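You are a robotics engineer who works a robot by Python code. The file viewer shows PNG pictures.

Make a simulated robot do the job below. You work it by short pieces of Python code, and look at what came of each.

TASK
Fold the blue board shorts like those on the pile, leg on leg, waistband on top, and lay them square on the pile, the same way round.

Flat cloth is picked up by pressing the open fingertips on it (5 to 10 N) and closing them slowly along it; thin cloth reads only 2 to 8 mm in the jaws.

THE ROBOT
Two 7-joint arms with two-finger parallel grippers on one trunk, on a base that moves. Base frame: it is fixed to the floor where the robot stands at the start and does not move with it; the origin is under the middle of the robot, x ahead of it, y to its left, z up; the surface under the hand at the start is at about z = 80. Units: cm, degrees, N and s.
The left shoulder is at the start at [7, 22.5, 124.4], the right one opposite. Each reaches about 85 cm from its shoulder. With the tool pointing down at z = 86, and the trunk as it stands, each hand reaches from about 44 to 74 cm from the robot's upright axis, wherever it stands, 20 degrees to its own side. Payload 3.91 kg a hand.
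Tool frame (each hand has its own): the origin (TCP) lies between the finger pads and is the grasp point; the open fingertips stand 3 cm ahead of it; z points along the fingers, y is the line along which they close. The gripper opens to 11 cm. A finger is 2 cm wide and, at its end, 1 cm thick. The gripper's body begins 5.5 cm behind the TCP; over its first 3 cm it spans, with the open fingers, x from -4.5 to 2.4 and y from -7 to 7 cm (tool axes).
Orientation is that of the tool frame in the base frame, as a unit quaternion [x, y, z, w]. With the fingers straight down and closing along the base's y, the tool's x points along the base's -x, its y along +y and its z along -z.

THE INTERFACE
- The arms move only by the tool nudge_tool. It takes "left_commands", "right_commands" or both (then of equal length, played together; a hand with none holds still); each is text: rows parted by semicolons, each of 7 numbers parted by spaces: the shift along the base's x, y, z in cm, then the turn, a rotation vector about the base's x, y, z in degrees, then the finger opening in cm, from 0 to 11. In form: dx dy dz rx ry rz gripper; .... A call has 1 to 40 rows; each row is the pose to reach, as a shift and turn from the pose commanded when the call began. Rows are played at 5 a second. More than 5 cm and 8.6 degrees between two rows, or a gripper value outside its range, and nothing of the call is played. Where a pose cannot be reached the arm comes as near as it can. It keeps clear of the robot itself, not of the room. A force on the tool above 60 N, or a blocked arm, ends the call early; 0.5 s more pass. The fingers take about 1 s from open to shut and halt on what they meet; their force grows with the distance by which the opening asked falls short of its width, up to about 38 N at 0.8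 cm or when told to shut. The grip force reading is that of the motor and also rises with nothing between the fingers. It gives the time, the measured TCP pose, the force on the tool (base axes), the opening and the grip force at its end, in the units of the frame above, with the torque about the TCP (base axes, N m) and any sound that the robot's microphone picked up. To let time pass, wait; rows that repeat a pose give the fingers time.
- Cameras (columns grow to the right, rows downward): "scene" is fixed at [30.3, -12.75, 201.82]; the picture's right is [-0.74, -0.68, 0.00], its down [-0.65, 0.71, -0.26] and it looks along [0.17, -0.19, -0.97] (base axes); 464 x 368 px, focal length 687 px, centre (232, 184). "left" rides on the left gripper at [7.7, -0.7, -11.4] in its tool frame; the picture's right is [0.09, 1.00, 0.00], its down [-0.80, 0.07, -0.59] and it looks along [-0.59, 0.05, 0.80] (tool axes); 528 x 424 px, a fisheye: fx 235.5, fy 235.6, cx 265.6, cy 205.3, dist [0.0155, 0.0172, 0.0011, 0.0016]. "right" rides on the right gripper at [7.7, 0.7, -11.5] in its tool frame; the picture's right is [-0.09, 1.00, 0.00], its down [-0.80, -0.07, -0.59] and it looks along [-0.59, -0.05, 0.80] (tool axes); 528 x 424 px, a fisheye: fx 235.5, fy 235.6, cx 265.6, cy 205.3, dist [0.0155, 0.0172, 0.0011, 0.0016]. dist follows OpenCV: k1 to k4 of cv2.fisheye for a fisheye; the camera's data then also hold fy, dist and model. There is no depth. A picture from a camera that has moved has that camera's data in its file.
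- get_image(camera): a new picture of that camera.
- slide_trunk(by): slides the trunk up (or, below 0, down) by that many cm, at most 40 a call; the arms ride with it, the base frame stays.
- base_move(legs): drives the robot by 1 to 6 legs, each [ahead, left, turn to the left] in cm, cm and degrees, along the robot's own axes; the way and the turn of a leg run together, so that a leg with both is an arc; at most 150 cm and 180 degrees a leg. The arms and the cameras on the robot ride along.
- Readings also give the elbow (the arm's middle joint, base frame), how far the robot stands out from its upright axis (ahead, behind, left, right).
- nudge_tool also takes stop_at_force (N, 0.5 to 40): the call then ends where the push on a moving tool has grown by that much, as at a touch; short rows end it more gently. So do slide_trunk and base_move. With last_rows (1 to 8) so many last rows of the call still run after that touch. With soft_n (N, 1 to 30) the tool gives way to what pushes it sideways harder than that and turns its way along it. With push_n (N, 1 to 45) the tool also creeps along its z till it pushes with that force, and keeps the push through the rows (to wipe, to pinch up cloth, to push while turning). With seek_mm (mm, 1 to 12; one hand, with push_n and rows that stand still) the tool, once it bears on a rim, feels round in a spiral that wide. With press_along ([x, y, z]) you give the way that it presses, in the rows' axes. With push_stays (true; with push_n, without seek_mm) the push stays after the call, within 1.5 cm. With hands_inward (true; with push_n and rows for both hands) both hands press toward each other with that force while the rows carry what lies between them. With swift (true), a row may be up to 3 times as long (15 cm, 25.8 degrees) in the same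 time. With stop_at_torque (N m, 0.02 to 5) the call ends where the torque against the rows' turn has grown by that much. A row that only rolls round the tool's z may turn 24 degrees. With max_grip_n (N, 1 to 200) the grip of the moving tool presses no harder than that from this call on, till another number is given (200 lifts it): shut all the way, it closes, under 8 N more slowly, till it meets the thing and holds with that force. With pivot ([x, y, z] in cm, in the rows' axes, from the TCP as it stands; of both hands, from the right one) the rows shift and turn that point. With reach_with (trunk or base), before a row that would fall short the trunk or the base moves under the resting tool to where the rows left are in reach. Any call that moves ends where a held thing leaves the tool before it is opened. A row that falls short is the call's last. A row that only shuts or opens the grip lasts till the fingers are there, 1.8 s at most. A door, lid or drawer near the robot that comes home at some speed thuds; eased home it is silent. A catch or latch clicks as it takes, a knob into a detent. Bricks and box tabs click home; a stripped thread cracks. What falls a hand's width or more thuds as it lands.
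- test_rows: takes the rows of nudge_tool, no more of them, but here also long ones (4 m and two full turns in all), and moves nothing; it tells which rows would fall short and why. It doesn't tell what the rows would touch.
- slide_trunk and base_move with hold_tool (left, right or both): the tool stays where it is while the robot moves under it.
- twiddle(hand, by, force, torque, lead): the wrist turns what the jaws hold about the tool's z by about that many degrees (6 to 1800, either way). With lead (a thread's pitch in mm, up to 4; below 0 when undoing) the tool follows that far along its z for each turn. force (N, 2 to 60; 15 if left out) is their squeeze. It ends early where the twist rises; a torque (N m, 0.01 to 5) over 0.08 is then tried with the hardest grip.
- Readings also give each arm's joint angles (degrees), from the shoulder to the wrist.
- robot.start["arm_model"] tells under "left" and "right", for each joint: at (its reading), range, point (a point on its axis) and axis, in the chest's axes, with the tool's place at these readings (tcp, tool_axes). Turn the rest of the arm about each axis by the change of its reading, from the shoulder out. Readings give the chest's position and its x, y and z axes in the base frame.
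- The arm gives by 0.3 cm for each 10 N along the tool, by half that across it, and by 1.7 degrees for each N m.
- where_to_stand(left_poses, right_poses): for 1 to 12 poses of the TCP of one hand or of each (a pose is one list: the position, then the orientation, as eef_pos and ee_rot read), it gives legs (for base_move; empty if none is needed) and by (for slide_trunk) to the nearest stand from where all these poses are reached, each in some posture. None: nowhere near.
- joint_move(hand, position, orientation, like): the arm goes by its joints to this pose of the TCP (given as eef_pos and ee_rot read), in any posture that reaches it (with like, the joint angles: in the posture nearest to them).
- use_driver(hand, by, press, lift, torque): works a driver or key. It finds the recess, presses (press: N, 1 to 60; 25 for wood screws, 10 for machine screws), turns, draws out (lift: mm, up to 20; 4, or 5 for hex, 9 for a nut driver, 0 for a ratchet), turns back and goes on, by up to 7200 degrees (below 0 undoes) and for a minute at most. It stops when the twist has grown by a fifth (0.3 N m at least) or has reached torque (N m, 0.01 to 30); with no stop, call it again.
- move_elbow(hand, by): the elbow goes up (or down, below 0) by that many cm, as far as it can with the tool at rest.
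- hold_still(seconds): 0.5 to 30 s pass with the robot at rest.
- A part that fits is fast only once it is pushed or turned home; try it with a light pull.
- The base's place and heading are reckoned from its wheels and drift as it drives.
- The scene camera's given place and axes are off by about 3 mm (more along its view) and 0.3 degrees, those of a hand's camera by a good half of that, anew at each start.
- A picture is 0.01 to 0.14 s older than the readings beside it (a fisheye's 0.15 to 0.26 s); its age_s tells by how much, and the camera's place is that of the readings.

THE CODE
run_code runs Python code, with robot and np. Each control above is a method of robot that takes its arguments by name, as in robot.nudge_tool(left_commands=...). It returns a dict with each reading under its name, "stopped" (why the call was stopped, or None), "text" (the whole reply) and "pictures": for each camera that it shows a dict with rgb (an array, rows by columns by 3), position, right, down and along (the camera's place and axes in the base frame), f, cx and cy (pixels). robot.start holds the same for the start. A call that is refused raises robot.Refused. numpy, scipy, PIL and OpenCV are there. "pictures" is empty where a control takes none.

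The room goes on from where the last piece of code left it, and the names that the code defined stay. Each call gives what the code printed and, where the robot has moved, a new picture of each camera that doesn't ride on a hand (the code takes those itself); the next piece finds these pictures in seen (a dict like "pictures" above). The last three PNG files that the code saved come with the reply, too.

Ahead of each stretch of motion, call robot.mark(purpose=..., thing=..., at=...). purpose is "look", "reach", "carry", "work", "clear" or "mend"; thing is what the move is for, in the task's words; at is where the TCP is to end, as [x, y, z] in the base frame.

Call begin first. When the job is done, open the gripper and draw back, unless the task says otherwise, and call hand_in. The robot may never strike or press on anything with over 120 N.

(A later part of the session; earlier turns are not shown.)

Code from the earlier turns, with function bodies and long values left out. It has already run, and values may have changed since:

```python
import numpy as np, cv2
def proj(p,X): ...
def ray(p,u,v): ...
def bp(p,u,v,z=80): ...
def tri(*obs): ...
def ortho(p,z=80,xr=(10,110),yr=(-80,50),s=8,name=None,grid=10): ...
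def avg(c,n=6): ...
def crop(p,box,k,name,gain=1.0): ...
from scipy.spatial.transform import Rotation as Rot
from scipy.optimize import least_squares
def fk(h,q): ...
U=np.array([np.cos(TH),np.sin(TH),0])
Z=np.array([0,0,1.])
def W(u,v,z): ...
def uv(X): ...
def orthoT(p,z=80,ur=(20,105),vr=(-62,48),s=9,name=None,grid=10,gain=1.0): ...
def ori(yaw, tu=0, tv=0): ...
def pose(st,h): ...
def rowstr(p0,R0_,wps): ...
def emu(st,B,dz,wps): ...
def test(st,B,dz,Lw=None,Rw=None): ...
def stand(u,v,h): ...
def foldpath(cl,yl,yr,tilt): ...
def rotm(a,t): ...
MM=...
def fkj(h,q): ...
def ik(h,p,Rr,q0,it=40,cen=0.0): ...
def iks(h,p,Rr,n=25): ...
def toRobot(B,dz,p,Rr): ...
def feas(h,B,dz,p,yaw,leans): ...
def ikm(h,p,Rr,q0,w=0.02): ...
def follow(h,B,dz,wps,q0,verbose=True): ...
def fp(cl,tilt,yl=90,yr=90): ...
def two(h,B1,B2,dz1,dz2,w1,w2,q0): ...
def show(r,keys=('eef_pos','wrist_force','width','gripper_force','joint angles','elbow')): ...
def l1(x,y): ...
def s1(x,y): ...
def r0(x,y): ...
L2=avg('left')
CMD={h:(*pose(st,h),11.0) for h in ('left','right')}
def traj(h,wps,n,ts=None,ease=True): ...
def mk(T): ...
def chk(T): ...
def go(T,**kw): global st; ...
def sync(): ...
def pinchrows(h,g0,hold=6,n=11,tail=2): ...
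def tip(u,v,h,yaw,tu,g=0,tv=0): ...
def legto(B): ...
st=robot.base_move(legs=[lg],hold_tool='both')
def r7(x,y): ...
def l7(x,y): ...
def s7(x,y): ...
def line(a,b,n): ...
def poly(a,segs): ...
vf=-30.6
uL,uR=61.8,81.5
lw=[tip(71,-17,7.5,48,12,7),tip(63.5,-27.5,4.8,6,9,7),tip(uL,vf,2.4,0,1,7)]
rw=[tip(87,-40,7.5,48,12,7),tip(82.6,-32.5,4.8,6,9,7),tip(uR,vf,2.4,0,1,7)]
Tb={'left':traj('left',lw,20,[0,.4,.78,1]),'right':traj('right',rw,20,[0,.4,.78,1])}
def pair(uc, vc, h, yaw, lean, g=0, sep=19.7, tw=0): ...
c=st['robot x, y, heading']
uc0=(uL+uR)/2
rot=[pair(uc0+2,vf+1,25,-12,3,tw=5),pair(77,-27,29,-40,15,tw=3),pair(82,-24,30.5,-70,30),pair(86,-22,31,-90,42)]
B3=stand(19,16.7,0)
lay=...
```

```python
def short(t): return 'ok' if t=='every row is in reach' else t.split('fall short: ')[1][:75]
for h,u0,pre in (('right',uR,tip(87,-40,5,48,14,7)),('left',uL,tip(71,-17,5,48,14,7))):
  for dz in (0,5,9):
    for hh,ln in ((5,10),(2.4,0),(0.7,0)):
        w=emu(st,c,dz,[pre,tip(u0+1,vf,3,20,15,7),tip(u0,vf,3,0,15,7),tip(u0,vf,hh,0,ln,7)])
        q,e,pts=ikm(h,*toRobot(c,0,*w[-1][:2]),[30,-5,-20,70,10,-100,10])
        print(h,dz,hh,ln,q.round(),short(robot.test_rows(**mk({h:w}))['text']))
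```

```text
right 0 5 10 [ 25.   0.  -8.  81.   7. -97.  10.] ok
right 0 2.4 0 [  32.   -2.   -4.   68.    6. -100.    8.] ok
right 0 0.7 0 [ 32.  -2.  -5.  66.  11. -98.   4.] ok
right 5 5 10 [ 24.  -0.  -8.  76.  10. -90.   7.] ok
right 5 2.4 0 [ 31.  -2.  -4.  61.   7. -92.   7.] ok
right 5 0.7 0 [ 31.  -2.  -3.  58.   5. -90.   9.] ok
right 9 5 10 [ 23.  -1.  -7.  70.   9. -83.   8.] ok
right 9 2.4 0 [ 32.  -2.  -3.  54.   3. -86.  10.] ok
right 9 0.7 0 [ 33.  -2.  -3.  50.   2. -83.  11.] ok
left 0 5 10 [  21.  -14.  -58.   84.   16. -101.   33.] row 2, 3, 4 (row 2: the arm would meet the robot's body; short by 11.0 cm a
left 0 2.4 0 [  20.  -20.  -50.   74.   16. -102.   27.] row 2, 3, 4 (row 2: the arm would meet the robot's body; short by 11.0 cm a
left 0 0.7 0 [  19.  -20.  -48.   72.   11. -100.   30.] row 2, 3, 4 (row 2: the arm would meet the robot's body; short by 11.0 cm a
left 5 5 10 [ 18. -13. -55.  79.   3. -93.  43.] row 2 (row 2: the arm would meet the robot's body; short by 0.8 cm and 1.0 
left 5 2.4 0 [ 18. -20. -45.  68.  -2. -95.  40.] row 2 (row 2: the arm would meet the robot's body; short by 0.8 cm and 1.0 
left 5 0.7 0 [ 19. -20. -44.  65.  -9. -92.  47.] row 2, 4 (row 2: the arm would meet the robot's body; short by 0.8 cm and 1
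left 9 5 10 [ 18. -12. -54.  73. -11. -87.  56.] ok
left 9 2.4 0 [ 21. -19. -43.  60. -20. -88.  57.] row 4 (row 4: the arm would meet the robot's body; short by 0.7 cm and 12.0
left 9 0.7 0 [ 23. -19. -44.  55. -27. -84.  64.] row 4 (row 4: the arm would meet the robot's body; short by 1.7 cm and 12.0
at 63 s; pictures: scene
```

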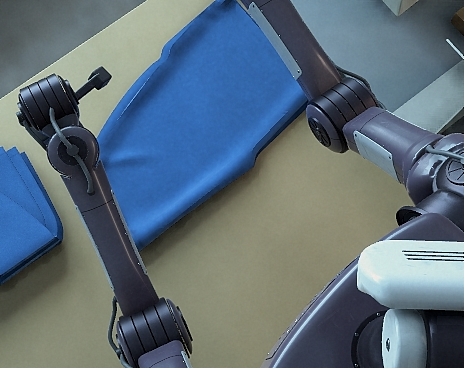

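```python
def segd(a,b,c_,d):
    s=np.linspace(0,1,25)[:,None];A=a+(b-a)*s;B=c_+(d-c_)*s
    return np.sqrt(((A[:,None]-B[None])**2).sum(-1)).min()
def links(h,q):
    P_,Rm,pts,axs=fkj(h,q)
    cam=P_+Rm@[8.5,0,-11.4];bd=P_+Rm@[-1,0,-7]
    return [(pts[1],pts[3],5.5),(pts[3],pts[5],4.5),(pts[5]+axs[5]*2,pts[5]-axs[5]*2,5.0),(pts[5],bd,4.5),(bd+Rm[:,1]*5,bd-Rm[:,1]*5,3.3),(cam,cam,2.5),(bd,P_+3*Rm[:,2],2)]
def clear(ql,qr): return min(segd(a,b,c_,d)-r1-r2 for a,b,r1 in links('left',ql) for c_,d,r2 in links('right',qr))
def ik5(h,p,Rr,j5,q0):
    m=MM[h];Rt=Rr.as_matrix();lo=m['rg'][:,0]+2;hi=m['rg'][:,1]-2
    def f(q):
        P_,Rm,pts,axs=fkj(h,q);return np.r_[p-P_,20*Rot.from_matrix(Rt@Rm.T).as_rotvec(),0.2*(q[4]-j5)]
    q0=np.clip(np.array(q0,float),lo+.1,hi-.1);q0[4]=j5
    s=least_squares(f,q0,bounds=(lo,hi),max_nfev=40);return s.x,np.linalg.norm(s.fun[:6]),fkj(h,s.x)[2]
for hd in (9.5,0,-5):
  B=stand(18.9,-22,hd)
  for lnl in (0,15):
    print('heading',hd,'left lean',lnl)
    Ls=[ik5('left',*toRobot(B,0,*tip(uL,vf,.7,0,lnl)[:2]),j,[30,0,-50,70,0,-90,10]) for j in (10,40,65)]
    Rs=[ik5('right',*toRobot(B,0,*tip(uR,vf,.7,0,0)[:2]),j,[40,10,-20,60,0,-90,10]) for j in (0,40,60,75)]
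    for q,e,pts in Ls: print('  L',q.round(),round(e,1),pts[3].round(),[round(clear(q,r[0]),1) for r in Rs])
    if lnl==0:
        for q,e,pts in Rs: print('  R',q.round(),round(e,1),pts[3].round())
```

```text
heading 9.5 left lean 0
  L [  19.  -19.  -48.   73.   10. -100.   31.] 0.0 [17. 11. 99.] [np.float64(-6.0), np.float64(-6.4), np.float64(-7.2), np.float64(-7.8)]
  L [  22.  -20.  -54.   69.   40. -100.    8.] 0.0 [18. 11. 99.] [np.float64(-6.4), np.float64(-6.9), np.float64(-7.5), np.float64(-8.0)]
  L [  25.  -21.  -60.   66.   64. -103.  -11.] 0.8 [ 20.  10. 100.] [np.float64(-5.8), np.float64(-6.2), np.float64(-6.9), np.float64(-7.7)]
  R [ 32.  -2.  -3.  66.   0. -97.  13.] 0.0 [ 24. -21. 100.]
  R [ 35.  -3. -12.  61.  40. -97. -19.] 0.0 [ 26. -21. 101.]
  R [ 39.  -4. -13.  54.  60. -96. -37.] 0.0 [ 27. -20. 103.]
  R [ 44.  -8.  -9.  46.  75. -91. -53.] 0.0 [ 29. -18. 104.]
heading 9.5 left lean 15
  L [ 19.  -9. -61.  84.  10. -92.  42.] 0.0 [17. 16. 97.] [np.float64(-4.6), np.float64(-5.1), np.float64(-5.7), np.float64(-6.0)]
  L [ 20. -11. -66.  81.  40. -91.  17.] 0.0 [18. 15. 97.] [np.float64(-5.2), np.float64(-5.6), np.float64(-6.3), np.float64(-6.5)]
  L [ 20. -16. -67.  75.  65. -90.  -6.] 0.0 [18. 12. 98.] [np.float64(-5.4), np.float64(-5.8), np.float64(-6.5), np.float64(-6.8)]
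heading 0 left lean 0
  L [  16.  -12.  -42.   83.   10. -103.   34.] 0.0 [16. 15. 97.] [np.float64(-6.0), np.float64(-6.8), np.float64(-5.8), np.float64(-5.1)]
  L [  20.  -11.  -51.   79.   40. -104.   12.] 0.0 [18. 15. 98.] [np.float64(-6.5), np.float64(-7.3), np.float64(-5.9), np.float64(-5.3)]
  L [  26.  -12.  -57.   73.   65. -107.   -7.] 0.0 [21. 15. 99.] [np.float64(-6.7), np.float64(-7.3), np.float64(-6.1), np.float64(-5.4)]
  R [ 40.  -9. -11.  51.   0. -92.  14.] 0.0 [ 28. -17. 103.]
  R [ 44. -14. -13.  44.  40. -89. -21.] 0.0 [ 29. -15. 105.]
  R [ 51. -19.  -4.  32.  60. -80. -42.] 0.0 [ 30. -13. 108.]
  R [ 53. -21.   2.  30.  71. -75. -55.] 1.0 [ 31. -12. 109.]
heading 0 left lean 15
  L [ 17.  -1. -56.  92.  10. -94.  46.] 0.0 [17. 20. 96.] [np.float64(-4.1), np.float64(-4.9), np.float64(-3.6), np.float64(-3.0)]
  L [ 19.  -2. -62.  89.  40. -94.  22.] 0.0 [18. 20. 97.] [np.float64(-4.8), np.float64(-5.5), np.float64(-3.9), np.float64(-3.2)]
  L [ 22.  -5. -67.  84.  65. -95.   2.] 0.0 [19. 18. 97.] [np.float64(-5.1), np.float64(-5.8), np.float64(-4.2), np.float64(-3.5)]
heading -5 left lean 0
  L [  14.   -8.  -39.   88.   10. -104.   35.] 0.0 [16. 17. 96.] [np.float64(-5.6), np.float64(-5.6), np.float64(-6.0), np.float64(-6.1)]
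  L [  19.   -6.  -48.   85.   40. -105.   14.] 0.0 [18. 18. 97.] [np.float64(-6.1), np.float64(-5.8), np.float64(-6.3), np.float64(-6.3)]
  L [  25.   -6.  -56.   79.   65. -109.   -4.] 0.0 [21. 18. 98.] [np.float64(-6.3), np.float64(-5.9), np.float64(-6.4), np.float64(-6.4)]
  R [ 46. -14. -13.  41.   0. -89.  14.] 0.0 [ 29. -15. 106.]
  R [ 51. -20. -10.  30.  40. -83. -23.] 0.0 [ 30. -12. 108.]
  R [ 49. -21. -11.  35.  55. -83. -37.] 1.6 [ 29. -11. 108.]
  R [ 47. -21. -13.  39.  65. -84. -46.] 3.0 [ 29. -11. 107.]
heading -5 left lean 15
  L [ 15.   3. -53.  96.  10. -95.  47.] 0.0 [16. 22. 96.] [np.float64(-3.3), np.float64(-3.1), np.float64(-3.9), np.float64(-4.1)]
  L [ 18.   2. -60.  94.  40. -96.  25.] 0.0 [17. 22. 96.] [np.float64(-4.0), np.float64(-3.6), np.float64(-4.3), np.float64(-4.6)]
  L [ 23.   0. -66.  89.  65. -97.   6.] 0.0 [19. 21. 97.] [np.float64(-4.3), np.float64(-3.9), np.float64(-4.7), np.float64(-4.9)]
at 63 s; pictures: none, as the robot has not moved
```

```python
for hd in (9.5,3,-2):
  B=stand(18.9,-22,hd)
  Rs=[ik5('right',*toRobot(B,0,*tip(uR,vf,.7,0,0)[:2]),j,[40,15,-10,60,0,-90,50]) for j in (-30,-50,-65,-78)]
  print('heading',hd)
  for q,e,pts in Rs: print('  R',q.round(),round(e,1),pts[3].round())
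  for lnl in (0,15):
    Ls=[ik5('left',*toRobot(B,0,*tip(uL,vf,.7,0,lnl)[:2]),j,[30,0,-50,70,0,-90,50]) for j in (10,-30,-60)]
    for q,e,pts in Ls: print('  L',lnl,q.round(),round(e,1),pts[3].round(),[float(round(clear(q,r[0]),1)) for r in Rs])
```

```text
heading 9.5
  R [ 34.  -2.   3.  63. -30. -97.  38.] 0.0 [ 25. -21. 101.]
  R [ 37.  -2.   7.  58. -50. -97.  55.] 0.0 [ 27. -22. 102.]
  R [ 41.   0.   7.  51. -65. -95.  69.] 0.0 [ 28. -23. 103.]
  R [ 46.   3.   1.  44. -78. -88.  84.] 0.0 [ 30. -24. 105.]
  L 0 [  19.  -19.  -48.   73.   10. -100.   31.] 0.0 [17. 11. 99.] [-6.0, -5.7, -5.3, -3.8]
  L 0 [  18.  -21.  -38.   72.  -30. -100.   62.] 0.3 [17. 11. 99.] [-4.9, -4.7, -4.0, -2.7]
  L 0 [ 21. -21. -34.  69. -58. -97.  87.] 1.7 [18. 11. 99.] [-4.0, -3.8, -3.1, -1.9]
  L 15 [ 19.  -9. -61.  84.  10. -92.  42.] 0.0 [17. 16. 97.] [-4.6, -4.1, -3.2, -1.3]
  L 15 [ 20. -10. -53.  82. -30. -91.  74.] 0.0 [18. 16. 97.] [-3.5, -3.1, -2.3, -0.8]
  L 15 [ 24. -13. -49.  76. -60. -90. 101.] 0.0 [20. 14. 99.] [-4.1, -3.8, -3.2, -1.6]
heading 3
  R [ 40.  -5.  -4.  53. -30. -93.  39.] 0.0 [ 28. -20. 103.]
  R [ 44.  -4.  -3.  46. -50. -91.  58.] 0.0 [ 29. -20. 104.]
  R [ 51.  -1.  -9.  37. -65. -83.  74.] 0.0 [ 31. -22. 107.]
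  R [ 66.   3. -48.  22. -78. -45.  98.] 0.0 [ 35. -22. 114.]
  L 0 [  17.  -14.  -44.   80.   10. -102.   33.] 0.0 [17. 14. 97.] [-5.6, -4.7, -3.1, 0.3]
  L 0 [  16.  -18.  -32.   78.  -30. -102.   62.] 0.0 [16. 12. 98.] [-4.6, -3.8, -2.3, 0.5]
  L 0 [  18.  -21.  -25.   73.  -59. -103.   86.] 0.7 [17. 11. 99.] [-4.3, -3.5, -2.3, 0.4]
  L 15 [ 17.  -4. -57.  89.  10. -93.  44.] 0.0 [17. 19. 96.] [-3.6, -2.3, -0.2, 4.2]
  L 15 [ 17.  -6. -48.  88. -30. -93.  75.] 0.0 [17. 18. 96.] [-2.7, -1.8, -0.2, 3.2]
  L 15 [ 20.  -9. -42.  83. -60. -94. 100.] 0.0 [18. 16. 97.] [-3.5, -2.6, -0.9, 2.7]
heading -2
  R [ 46.  -9.  -9.  43. -30. -89.  41.] 0.0 [ 30. -18. 105.]
  R [ 52.  -7. -12.  33. -50. -83.  60.] 0.0 [ 32. -19. 108.]
  R [ 66.  -6. -31.  14. -65. -61.  79.] 0.0 [ 35. -18. 114.]
  R [ 75. -10. -83.   9. -75. -11. 104.] 0.8 [ 35. -15. 117.]
  L 0 [  15.  -10.  -41.   85.   10. -103.   34.] 0.0 [16. 16. 97.] [-4.9, -3.4, -0.4, 0.4]
  L 0 [  13.  -15.  -28.   83.  -30. -104.   63.] 0.0 [15. 14. 97.] [-4.0, -2.5, -0.3, -0.1]
  L 0 [  15.  -21.  -19.   77.  -60. -107.   85.] 0.1 [16. 11. 98.] [-4.0, -2.9, -0.7, -0.4]
  L 15 [ 16.   1. -54.  94.  10. -94.  46.] 0.0 [16. 21. 96.] [-2.5, -0.4, 3.2, 3.5]
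  L 15 [ 15.  -2. -44.  92. -30. -95.  76.] 0.0 [16. 20. 96.] [-2.1, -0.5, 2.3, 2.8]
  L 15 [ 16.  -7. -38.  87. -60. -96. 100.] 0.0 [17. 18. 96.] [-2.9, -1.2, 1.8, 2.4]
at 63 s; pictures: none, as the robot has not moved
```

```python
def swv(h,q):
    P_,Rm,pts,axs=fkj(h,q);s,e,w=pts[1],pts[3],pts[5];a=(w-s)/np.linalg.norm(w-s)
    dn=-Z+a*(a@Z);dn/=np.linalg.norm(dn);out=np.cross(a,dn)*(1 if h=='left' else -1)
    if out[1]*(1 if h=='left' else -1)<0: out=-out
    return np.degrees(np.arctan2((e-s)@out,(e-s)@dn))
def allsol(h,p,Rr,n=60):
    o=iks(h,p,Rr,n);o=[(swv(h,q),q,el) for q,el in o];o.sort(key=lambda a:a[0]);r=[]
    for a in o:
        if not r or abs(a[0]-r[-1][0])>7 or np.abs(a[1]-r[-1][1]).max()>60: r.append(a)
    return r
for hd in (9.5,2):
  B=stand(18.9,-22,hd);print('heading',hd)
  ql0=ik5('left',*toRobot(B,0,*tip(uL,vf,.7,0,0)[:2]),10,[30,0,-50,70,0,-90,50])[0]
  ql1=ik5('left',*toRobot(B,0,*tip(uL,vf,.7,0,18)[:2]),0,[30,0,-50,70,0,-90,50])[0]
  for lr in (0,-12):
    for s,q,el in allsol('right',*toRobot(B,0,*tip(uR,vf,.7,0,lr)[:2])): print('  R',lr,round(s),q.round(),el.round(),round(clear(ql0,q),1),round(clear(ql1,q),1))
  for s,q,el in allsol('left',*toRobot(B,0,*tip(uL,vf,.7,0,0)[:2])): print('  L',round(s),q.round(),el.round())
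```

```text
heading 9.5
  R 0 -151 [  96.  -20.  144.   59.   45.   29. -129.] [ 36. -14. 126.] 3.2 7.1
  R 0 -26 [ 47. -11.  -2.  41.  81. -84. -62.] [ 30. -17. 106.] -7.3 -4.9
  R 0 -6 [ 39.  -4. -13.  54.  59. -96. -36.] [ 27. -20. 102.] -7.1 -5.0
  R 0 7 [ 40.  -0.   7.  53. -61. -96.  65.] [ 28. -22. 103.] -5.5 -2.8
  R 0 97 [ 70.  18. -75.  42. -81. -19. 119.] [ 34. -30. 115.] 2.7 7.1
  R 0 115 [ 78.  19. -97.  47. -74.  -1. 128.] [ 35. -30. 118.] 3.5 7.1
  R 0 134 [  87.   17. -121.   53.  -62.   17.  141.] [ 36. -29. 122.] 3.5 7.1
  R 0 143 [  92.   15. -132.   56.  -54.   23.  148.] [ 36. -29. 124.] 3.5 7.1
  R -12 -174 [  81.   -1. -144.   21.  -65.   52.  133.] [ 36. -21. 118.] 2.8 6.4
  R -12 -116 [ 68.  -9.  13.   5.  66. -76. -49.] [ 35. -18. 115.] 0.1 3.1
  R -12 -40 [ 58.  -8.  -3.  21.  62. -92. -44.] [ 33. -18. 110.] -3.6 -1.1
  R -12 -3 [  43.   -3.   -2.   47.    9. -102.    5.] [ 29. -21. 104.] -6.1 -3.6
  R -12 38 [ 58.   3.   4.  20. -63. -91.  68.] [ 34. -24. 110.] -1.2 2.2
  R -12 71 [ 63.   4.  -3.  12. -66. -83.  72.] [ 35. -24. 113.] 0.4 4.3
  L -1 [  18.  -20.  -42.   73.  -11. -100.   47.] [17. 11. 99.]
  L 96 [ 70. -18. -94.  55. -81. -16. 152.] [ 33.  12. 115.]
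heading 2
  R 0 -46 [ 55. -20.   6.  29.  70. -73. -54.] [ 31. -13. 110.] -5.0 -2.7
  R 0 -9 [ 42. -11. -13.  48.  40. -91. -21.] [ 28. -16. 104.] -7.0 -4.5
  R 0 -1 [ 39.  -8. -11.  54.  10. -94.   6.] [ 27. -18. 102.] -6.3 -3.9
  R 0 7 [ 42.  -6.  -4.  50. -35. -92.  44.] [ 28. -19. 104.] -5.3 -2.4
  R 0 93 [ 67.   0. -47.  19. -76. -46.  95.] [ 35. -21. 114.] 0.3 4.4
  R 0 129 [ 73.  -1. -74.  16. -77. -20. 105.] [ 36. -20. 116.] 1.0 4.9
  R 0 142 [  81.   -0. -114.   29.  -70.   16.  127.] [ 36. -20. 119.] 2.4 6.5
  R 0 150 [  87.   -0. -132.   39.  -58.   29.  141.] [ 37. -21. 122.] 3.4 7.1
  R -12 -112 [ 67. -14.   2.   5.  36. -83. -20.] [ 35. -15. 115.] -0.4 2.6
  R -12 -69 [ 64. -14.  -1.  11.  35. -86. -19.] [ 34. -15. 113.] -1.4 1.6
  R -12 -37 [ 60. -13.  -3.  17.  32. -89. -16.] [ 33. -15. 112.] -2.6 0.4
  R -12 -11 [ 55. -11.  -6.  27.  16. -94.  -2.] [ 32. -17. 109.] -4.1 -0.8
  R -12 -3 [ 53. -10.  -4.  29.   1. -95.  12.] [ 32. -17. 108.] -4.1 -0.7
  L -6 [  16.  -20.  -27.   76.  -46. -104.   75.] [16. 11. 98.]
  L 2 [  17.  -13.  -44.   81.   13. -102.   31.] [17. 14. 97.]
  L 11 [  30.  -15.  -61.   67.   78. -109.  -18.] [ 22.  13. 100.]
  L 94 [ 71.  -7. -93.  65. -81. -16. 159.] [ 35.  17. 115.]
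  L 105 [  77.   -8. -102.   67.  -76.   -8.  163.] [ 36.  17. 117.]
  L 148 [ 103.  -20. -137.   78.  -40.   21. -169.] [ 34.  11. 129.]
at 63 s; pictures: none, as the robot has not moved
```

```python
TWL=15
def pair(uc,vc,h,yaw,lean,g=0,sep=19.7,dh=0):
    Q=Rot.from_rotvec(Z*np.radians(yaw));d=Q.apply(U);o={}
    for hh,s,Rr in (('left',-1,Q*ori(0,TWL,lean)),('right',1,Q*ori(180,0,lean))):
        o[hh]=(W(uc,vc,80+h)+s*d*sep/2-3*Rr.apply([0,0,1]),Rr,g)
    return o
hov=tip(83,-33,8.5,172,0,7)
qh,e,pts=ikm('right',*toRobot(c,0,*hov[:2]),[85,19,-105,55,-68,5,-45]);print(qh.round(),e)
q0=np.array(st['right_joint angles']);ql=np.array(st['left_joint angles'])
for s in np.linspace(0,1,9):
    q=q0+(qh-q0)*s;P_,Rm,pts,axs=fkj('right',q);print('   ',uv(P_+[c[0],c[1],0]).round(),'z',Rm[:,2].round(1),'elb',pts[3].round(),round(clear(ql,q),1))
seq=[(c,0,pair(uc0,vf,.7,0,0)),(c,20,pair(uc0,vf,20.7,0,0)),(c,20,pair(uc0+1,vf+1,25,-12,3)),(c,20,pair(76,-27,29,-40,15)),(c,20,pair(81,-24,30.5,-70,30)),(c,20,pair(85,-22,31,-90,40))]+[(B3,20,a) for a in [pair(88,16.7,31,-90,42),pair(98,16.7,30,-90,48),pair(88,16.7,20,-90,53),pair(78,16.7,11,-90,58),pair(71,16.7,6.5,-90,62),pair(63,16.7,8,-90,62,g=3)]]
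q={'left':np.array([19,-9,-61,84,10,-92,42.]),'right':qh}
for B,dz,a in seq:
    o=[]
    for h in q:
        q[h],e,pts=ikm(h,*toRobot(B,dz,*a[h][:2]),q[h]);o+=[q[h].round(),round(e,1),round(swv(h,q[h]))]
    print(*o,round(clear(q['left'],q['right']),1))
```

```text
[  99.   20. -127.   59.  -64.   24.  -31.] 0.0020320595447703817
    [ 91. -46.  94.] z [ 0.2 -0.  -1. ] elb [ 28. -27. 104.] 21.4
    [ 98. -38. 103.] z [ 0.5 -0.2 -0.8] elb [ 31. -27. 107.] 15.9
    [101. -27. 110.] z [ 0.8 -0.1 -0.6] elb [ 33. -27. 110.] 9.5
    [100. -17. 113.] z [ 0.9  0.1 -0.5] elb [ 34. -28. 113.] 3.9
    [ 96.  -9. 110.] z [ 0.8  0.3 -0.5] elb [ 35. -28. 116.] -0.4
    [ 92.  -7. 104.] z [ 0.7  0.4 -0.6] elb [ 36. -29. 119.] -1.9
    [ 89. -11.  97.] z [ 0.5  0.4 -0.8] elb [ 36. -30. 122.] -2.6
    [ 86. -21.  93.] z [ 0.3  0.2 -0.9] elb [ 36. -30. 125.] 1.5
    [ 83. -33.  91.] z [ 0.  0. -1.] elb [ 35. -31. 128.] 7.8
[ 19.  -9. -59.  83.   1. -91.  49.] 0.0 13 [  89.   17. -126.   55.  -59.   19.  -37.] 0.0 137 9.0
[ 19.  -9. -59.  83.  -0. -91.  50.] 0.0 13 [  89.   17. -126.   55.  -59.   19.  -37.] 0.0 137 9.0
[ 20.  -7. -57.  91.  12. -97.  24.] 0.0 13 [  93.   23. -121.   59.  -62.   19.  -28.] 0.0 132 11.3
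[ 22.  -3. -48.  96.   4. -98.  -7.] 0.0 15 [  94.   39. -111.   75.  -58.    9.   -2.] 0.0 117 11.3
[ 23.  -1. -31.  92. -18. -80. -33.] 0.0 13 [  91.   49. -106.   92.  -48.  -16.   29.] 0.0 108 11.3
[ 31.  -0. -20.  78. -36. -60. -46.] 0.0 14 [  87.   44. -104.   96.  -51.  -38.   52.] 0.0 106 11.3
[ 27.   7. -11.  83. -36. -58. -45.] 0.0 16 [  86.   26. -104.   80.  -46.  -34.   45.] 0.0 107 11.3
[ 43.   5. -17.  54. -24. -41. -55.] 0.0 21 [  83.   13. -108.   51.  -32.  -24.   34.] 0.0 113 11.3
[ 22.  15. -30.  73. -10. -30. -51.] 0.0 30 [  76.   21. -120.   72.  -13.  -42.   38.] 0.0 113 11.3
[  5.  18. -35.  76.   6. -14. -58.] 0.0 28 [  59.   22. -126.   74.   20.  -54.   18.] 0.0 104 11.3
[ -4.  18. -38.  74.  15.  -2. -61.] 0.0 25 [  44.   19. -126.   67.   47.  -53.   -2.] 0.0 91 11.3
[-16.  23. -40.  87.  21.  -2. -64.] 0.0 21 [ 17.  26. -97.  78.  64. -35. -41.] 0.0 51 11.3
at 63 s; pictures: none, as the robot has not moved
```

```python
Tl={'left':traj('left',[tip(72,-12,8.5,55,16,6),tip(64.5,-19,6,14,20,7)],15,[0,.5,1])}
ql,e,_=ikm('left',*toRobot(c,0,*Tl['left'][-1][:2]),[20,-5,-50,85,0,-92,50]);print(ql.round(),e)
print([round(clear(ql,q0+(qh-q0)*s),1) for s in np.linspace(0,1,11)])
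print(robot.test_rows(**mk({'left':[Tl['left'][7],Tl['left'][-1],tip(62.3,-28,4.2,3,17,7),pair(uc0,vf,2.4,0,0,7)['left'],pair(uc0,vf,.7,0,0,7)['left']]}))['text'])
if chk(Tl):
    robot.mark(purpose='reach',thing='blue board shorts, cross fold line at the centre fold',at=[float(x) for x in Tl['left'][-1][0]])
    go(Tl)
    robot.mark(purpose='reach',thing='blue board shorts, cross fold line at the outer seams',at=[float(x) for x in hov[0]])
    try:
        st=robot.joint_move(hand='right',position=[float(x) for x in hov[0]],orientation=[float(x) for x in hov[1].as_quat()],like=[float(x) for x in qh]);show(st)
        CMD['right']=(*pose(st,'right'),5.0)
    except robot.Refused as e: print('refused',e)
    L9=avg('left',4);R9=avg('right',4);S9=avg('scene')
    crop(L9,(0,0,528,300),2,'a.png');crop(R9,(0,0,528,300),2,'b.png',1.2)
```

```text
[ 14.   3. -47. 103.   1. -95.  51.] 0.0017525348691035242
[np.float64(12.8), np.float64(12.3), np.float64(11.7), np.float64(11.2), np.float64(10.9), np.float64(10.7), np.float64(10.3), np.float64(10.6), np.float64(11.9), np.float64(12.3), np.float64(13.4)]
left hand would fall short: row 4, 5 (row 4: the arm would meet the robot's body; short by 3.0 cm and 3.0 degrees; the last pose is in reach with the trunk moved by -5.0 cm; with reach_with the robot looks for a place from which the rows are in reach)
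left max step 1.8 cm 7.2 deg
every row is in reach
t 66.6 stopped None base [15.04, -24.37, 0.0] trunk [-73.8, 20.2]
  left uv [ 63.53 -19.16  88.87] ('eef_pos', [59.47, -29.43, 88.87]) ('wrist_force', [-0.9, 0.1, -0.4]) ('width', 6.88) ('gripper_force', 0.1) ('joint angles', [12.6, -1.3, -38.7, 102.6, -30.0, -96.2, 72.9]) ('elbow', [29.8, -3.8, 95.4])
  right uv [ 90.78 -45.65  93.2 ] ('eef_pos', [81.95, -60.08, 93.2]) ('wrist_force', [-0.5, 1.4, 0.0]) ('width', 4.98) ('gripper_force', 0.0) ('joint angles', [42.4, 7.8, 8.8, 63.6, 7.1, -93.8, -99.1]) ('elbow', [43.3, -51.31, 103.8])
t 71.4 stopped None base [15.04, -24.37, 0.0] trunk [-73.8, 20.2]
  left uv [ 63.54 -19.13  88.87] ('eef_pos', [59.48, -29.41, 88.87]) ('wrist_force', [-1.1, -0.5, -0.6]) ('width', 6.88) ('gripper_force', 0.1) ('joint angles', [12.6, -1.4, -38.6, 102.6, -30.2, -96.3, 73.1]) ('elbow', [29.8, -3.9, 95.4])
  right uv [ 83.   -32.99  91.54] ('eef_pos', [76.38, -46.3, 91.54]) ('wrist_force', [-0.8, 0.6, 0.2]) ('width', 4.98) ('gripper_force', 0.0) ('joint angles', [99.1, 21.2, -125.0, 59.9, -66.0, 22.7, -31.6]) ('elbow', [50.2, -56.2, 127.7])
at 71 s; pictures: scene, a.png, b.png
```

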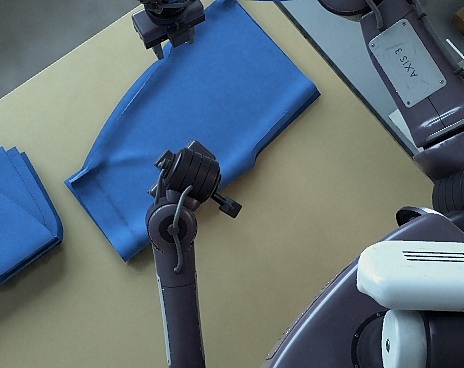

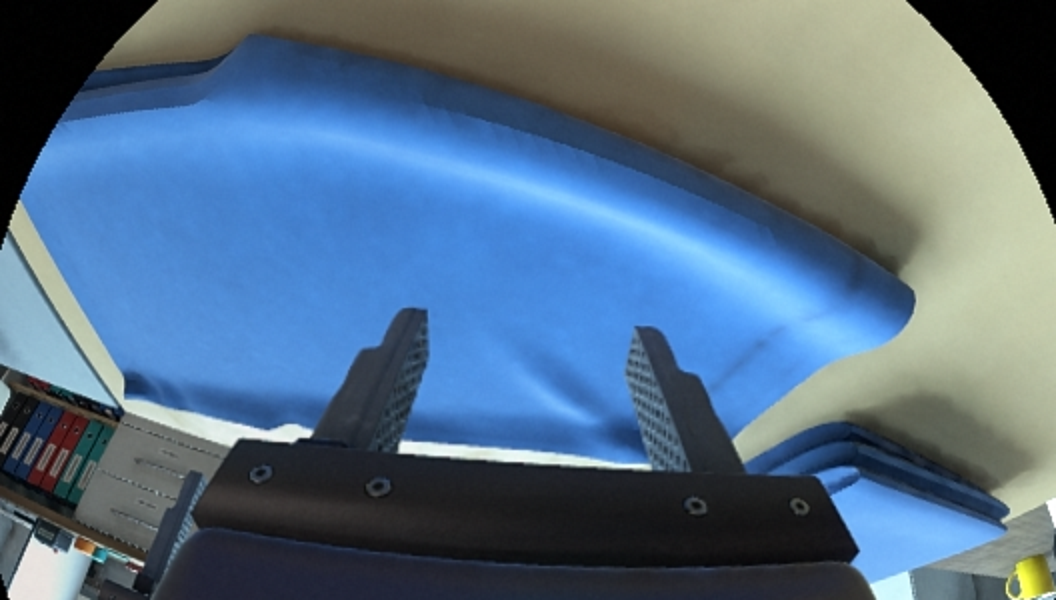

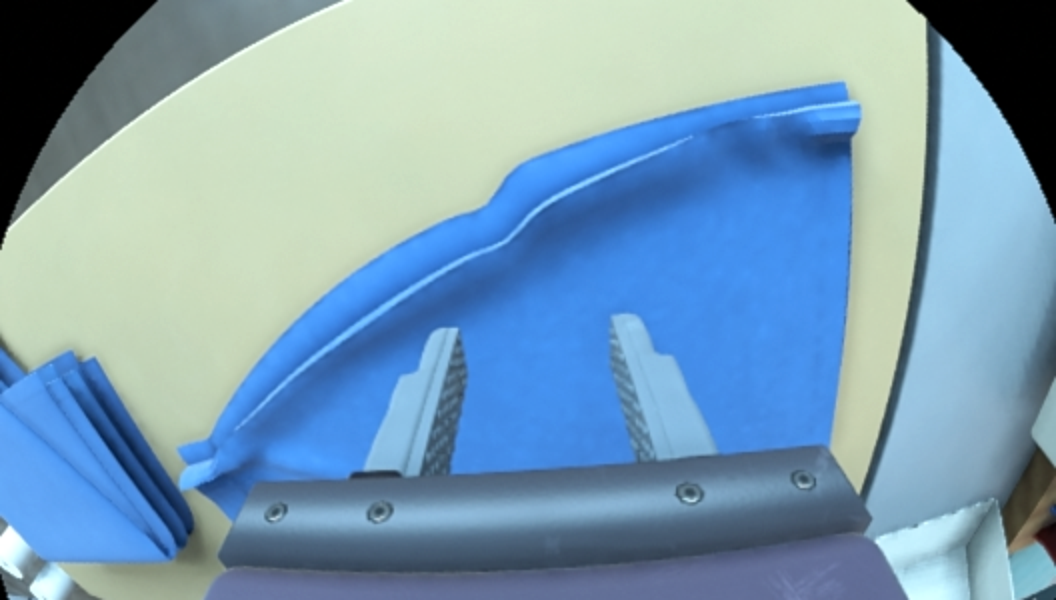

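```python
orthoT(S9,81.3,ur=(50,97),vr=(-56,5),s=15,name='a.png',grid=5)
orthoT(R9,81.3,ur=(50,97),vr=(-56,5),s=15,name='b.png',grid=5)
orthoT(L9,81.3,ur=(50,97),vr=(-56,5),s=15,name='c.png',grid=5)
for tw in (15,18,22,26):
  for u0 in (61.8,):
    w=traj('left',[tip(u0+.6,-27.5,4.6,3,tw+2,7),tip(u0,vf,2.6,0,tw,7)],9,[0,.62,1])+[tip(u0,vf,.7,0,tw,7)]
    print(tw,u0,robot.test_rows(**mk({'left':w}))['text'])
```

```text
15 61.8 left hand would fall short: row 6, 7, 8, 9, 10 (row 6: the arm would meet the robot's body; short by 0.8 cm and 1.0 degrees; the last pose is in reach with the trunk moved by -5.0 cm; with reach_with the robot looks for a place from which the rows are in reach)
18 61.8 left hand would fall short: row 8, 9, 10 (row 8: the arm would meet the robot's body; short by 0.8 cm and 1.0 degrees; the last pose is in reach with the trunk moved by 5.0 cm; with reach_with the robot looks for a place from which the rows are in reach)
22 61.8 every row is in reach
26 61.8 every row is in reach
at 71 s; pictures: scene, a.png, b.png, c.png
```

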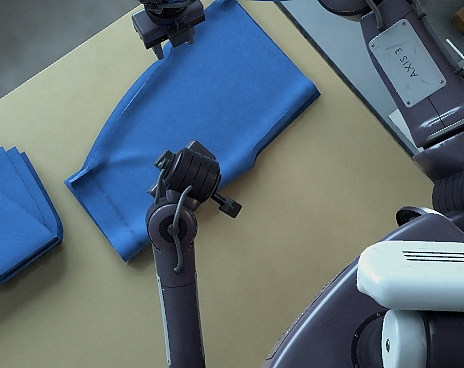

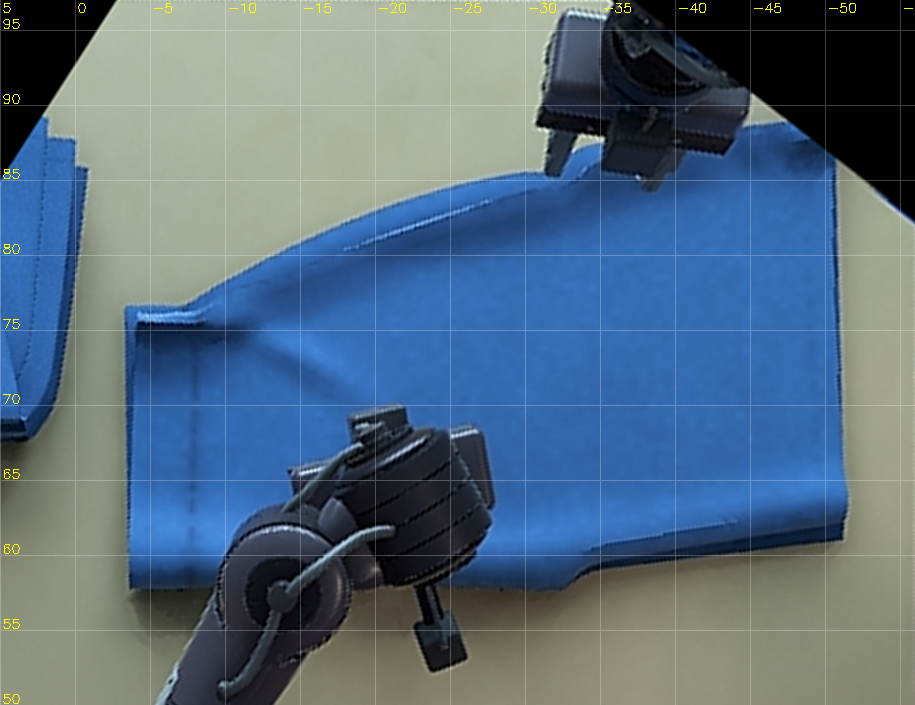

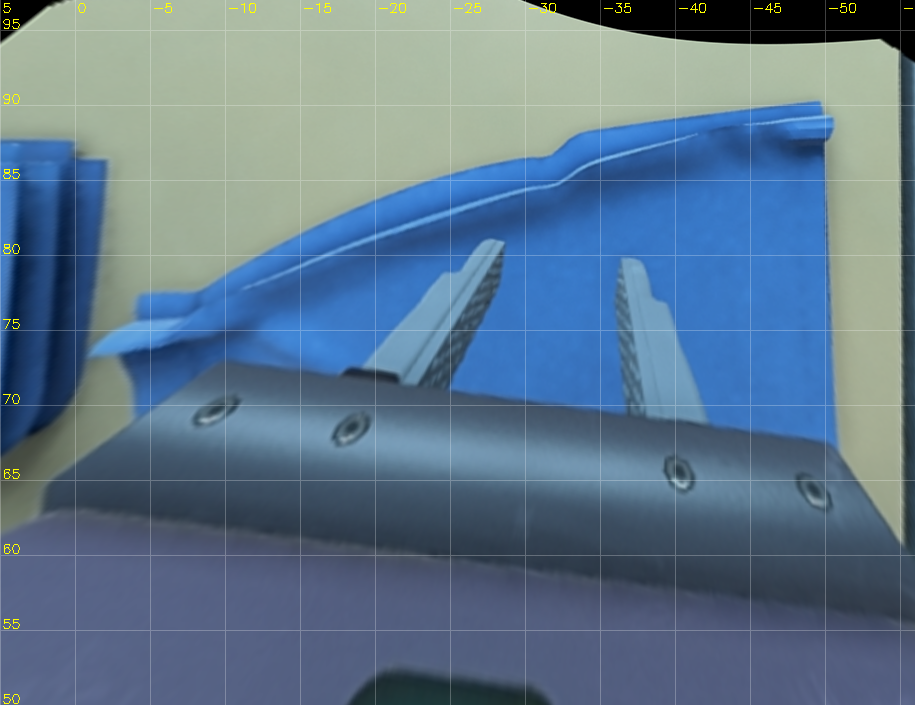

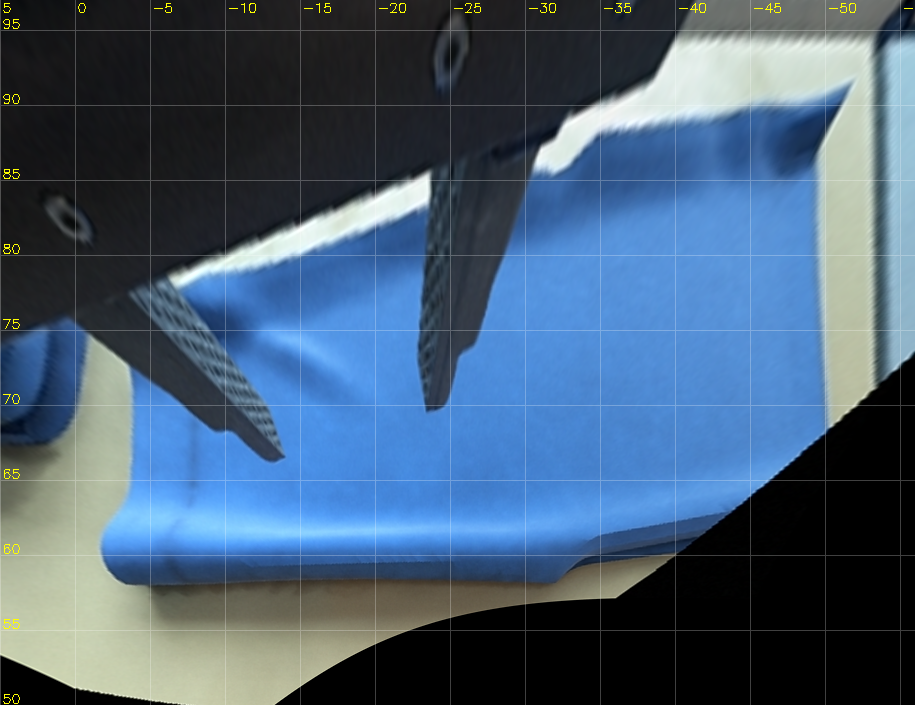

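```python
uL,uR,vf,TWL=62.9,82.4,-30.8,23
uc0=(uL+uR)/2;SEP=uR-uL
Tc={'left':traj('left',[tip(uL+.4,-27.8,4.9,3,TWL,7),tip(uL,vf,2.7,0,TWL,7)],10,[0,.62,1]),
    'right':traj('right',[tip(uR+.2,-31.2,5.2,178,0,7),tip(uR,vf,2.5,180,0,7)],10,[0,.62,1])}
print(robot.test_rows(**mk({'left':Tc['left']+[tip(uL,vf,.9,0,TWL,7)]}))['text'])
if chk(Tc):
    robot.mark(purpose='reach',thing='blue board shorts, cross fold line',at=[float(x) for x in Tc['right'][-1][0]])
    go(Tc)
    L10=avg('left',4);R10=avg('right',4);S10=avg('scene')
    crop(L10,(0,0,528,300),2,'a.png');crop(R10,(0,0,528,300),2,'b.png',1.2)
```

```text
every row is in reach
left max step 1.8 cm 2.4 deg
right max step 0.9 cm 1.2 deg
every row is in reach
t 73.8 stopped None base [15.04, -24.37, 0.0] trunk [-73.8, 20.2]
  left uv [ 61.79 -30.97  85.49] ('eef_pos', [55.8, -40.79, 85.49]) ('wrist_force', [-1.1, 0.5, -1.2]) ('width', 6.88) ('gripper_force', 0.0) ('joint angles', [24.6, -6.2, -61.1, 86.7, -26.5, -89.6, 78.9]) ('elbow', [35.0, -6.9, 97.8])
  right uv [ 82.41 -30.8   85.48] ('eef_pos', [76.16, -44.05, 85.48]) ('wrist_force', [-0.7, 1.4, 0.2]) ('width', 6.99) ('gripper_force', 0.0) ('joint angles', [92.2, 17.1, -126.5, 55.6, -59.7, 21.3, -36.6]) ('elbow', [51.0, -54.2, 124.2])
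at 74 s; pictures: scene, a.png, b.png
```

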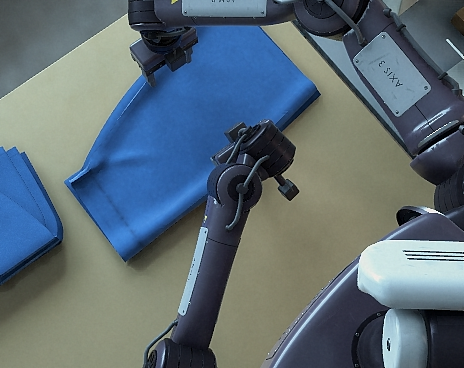

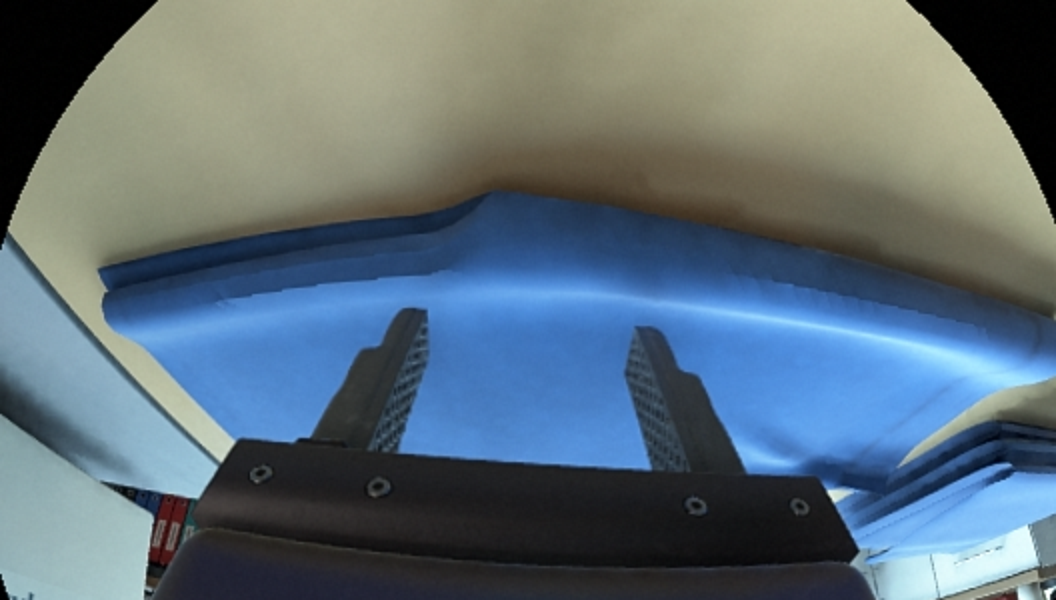

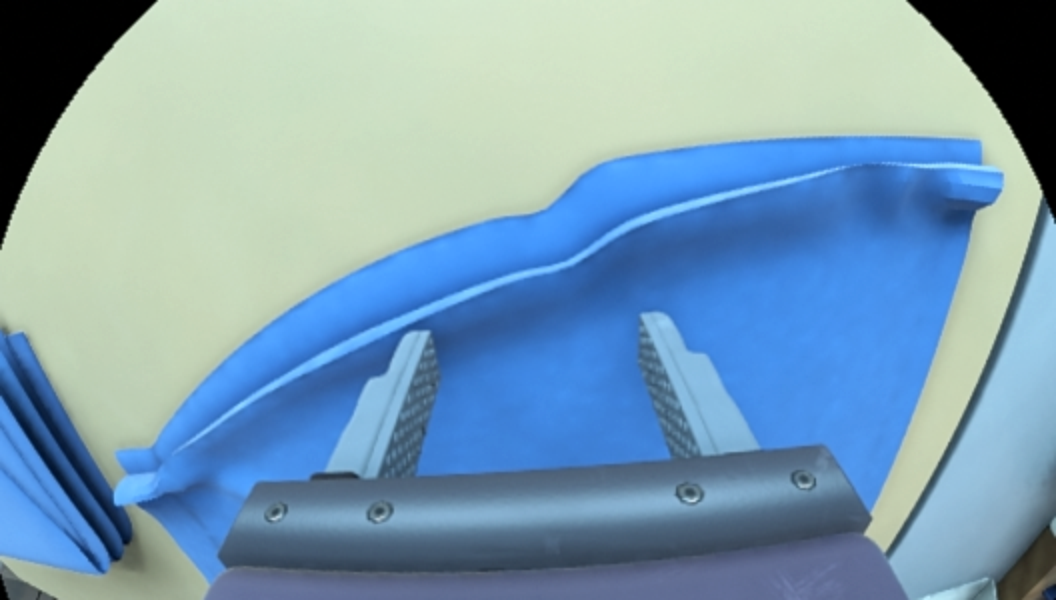

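```python
def pinch2(h,g0,hold=6,n=10):
    p,Rr,_=CMD[h]
    return [(p,Rr,g0)]*hold+[(p,Rr,g0+(1.6-g0)*(i+1)/n) for i in range(n)]+[(p,Rr,0)]*3
robot.mark(purpose='reach',thing='blue board shorts, cross fold line',at=[float(x) for x in W(uR,vf,83.8)])
try:
    go({h:pinch2(h,7) for h in CMD},push_n=8,press_along=[0,0,-1])
    L11=avg('left',4);R11=avg('right',4);S11=avg('scene')
    crop(L11,(100,50,430,260),3,'a.png',1.3);crop(R11,(100,50,430,260),3,'b.png',1.1)
    orthoT(S11,81.3,ur=(50,97),vr=(-56,5),s=15,name='c.png',grid=5)
except robot.Refused as e: print('refused',e)
```

```text
t 84.8 stopped None base [15.04, -24.37, 0.0] trunk [-73.8, 20.2]
  left uv [ 61.77 -31.01  83.54] ('eef_pos', [55.77, -40.83, 83.54]) ('wrist_force', [0.5, 0.2, 6.5]) ('width', 0.87) ('gripper_force', 8.6) ('joint angles', [25.9, -5.3, -63.9, 84.0, -24.5, -86.2, 79.7]) ('elbow', [35.5, -6.5, 98.0])
  right uv [ 82.32 -30.82  83.53] ('eef_pos', [76.07, -44.05, 83.53]) ('wrist_force', [-3.1, -0.6, 6.7]) ('width', 0.68) ('gripper_force', 32.6) ('joint angles', [89.4, 15.4, -127.2, 52.0, -58.5, 21.3, -37.3]) ('elbow', [51.2, -53.3, 122.8])
at 85 s; pictures: scene, a.png, b.png, c.png
```

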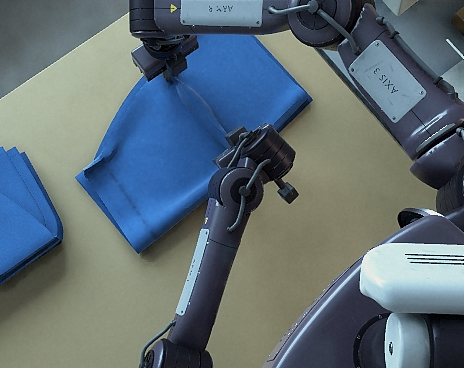

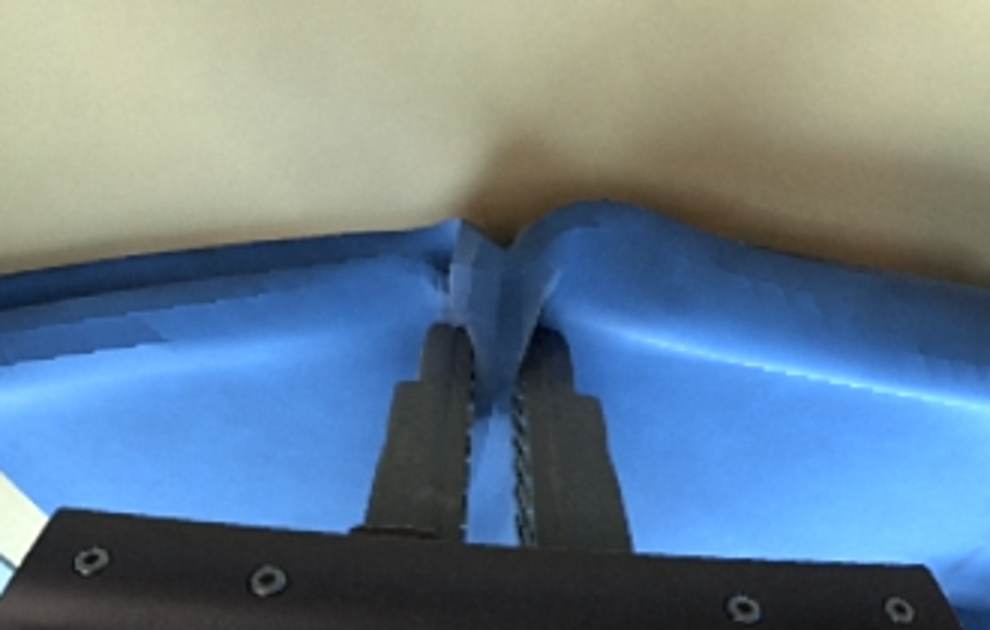

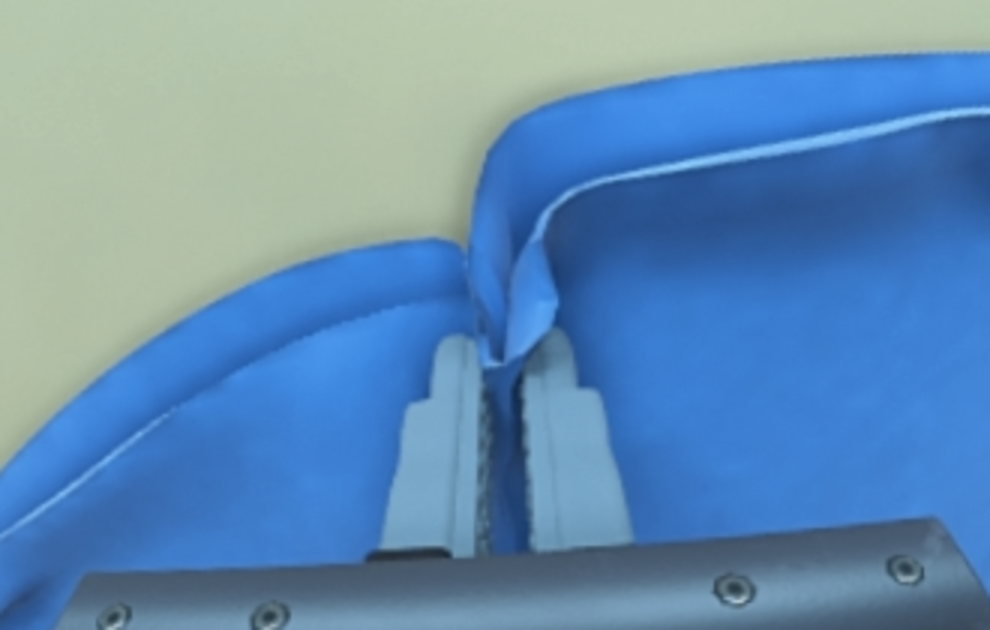

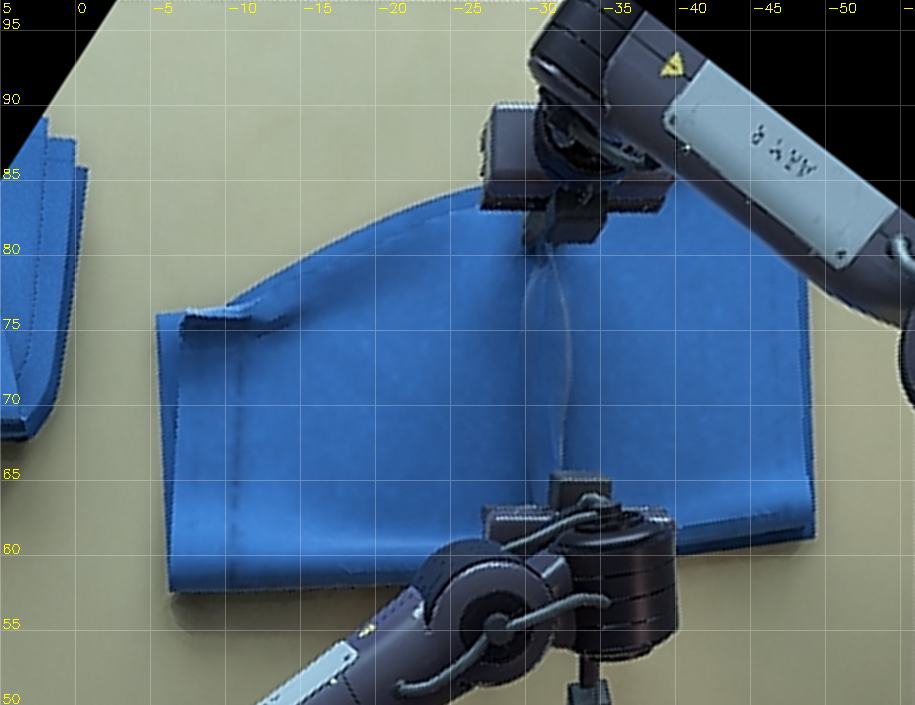

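```python
robot.mark(purpose='work',thing='blue board shorts: fold across, waistband over hems',at=[float(x) for x in CMD['right'][0]+19*Z])
st=robot.slide_trunk(by=19);show(st);sync()
L12=avg('left',3);R12=avg('right',3);S12=avg('scene')
crop(L12,(0,0,528,300),2,'a.png',1.3);crop(R12,(0,0,528,300),2,'b.png',1.1);crop(S12,(60,0,360,280),3,'c.png',1.2)
```

```text
t 87.7 stopped None base [15.04, -24.37, 0.0] trunk [-92.8, 1.2]
  left uv [ 61.88 -31.   102.  ] ('eef_pos', [55.88, -40.84, 102.0]) ('wrist_force', [0.7, -0.6, -2.5]) ('width', 0.84) ('gripper_force', 6.6) ('joint angles', [25.5, -5.0, -64.5, 83.9, -22.4, -86.0, 78.1]) ('elbow', [35.4, -6.3, 116.9])
  right uv [ 82.45 -30.86 102.09] ('eef_pos', [76.19, -44.11, 102.09]) ('wrist_force', [-1.4, 1.1, -1.6]) ('width', 0.68) ('gripper_force', 32.3) ('joint angles', [89.1, 15.7, -127.0, 52.6, -58.1, 20.7, -37.0]) ('elbow', [51.1, -53.5, 141.7])
at 89 s; pictures: scene, a.png, b.png, c.png
```

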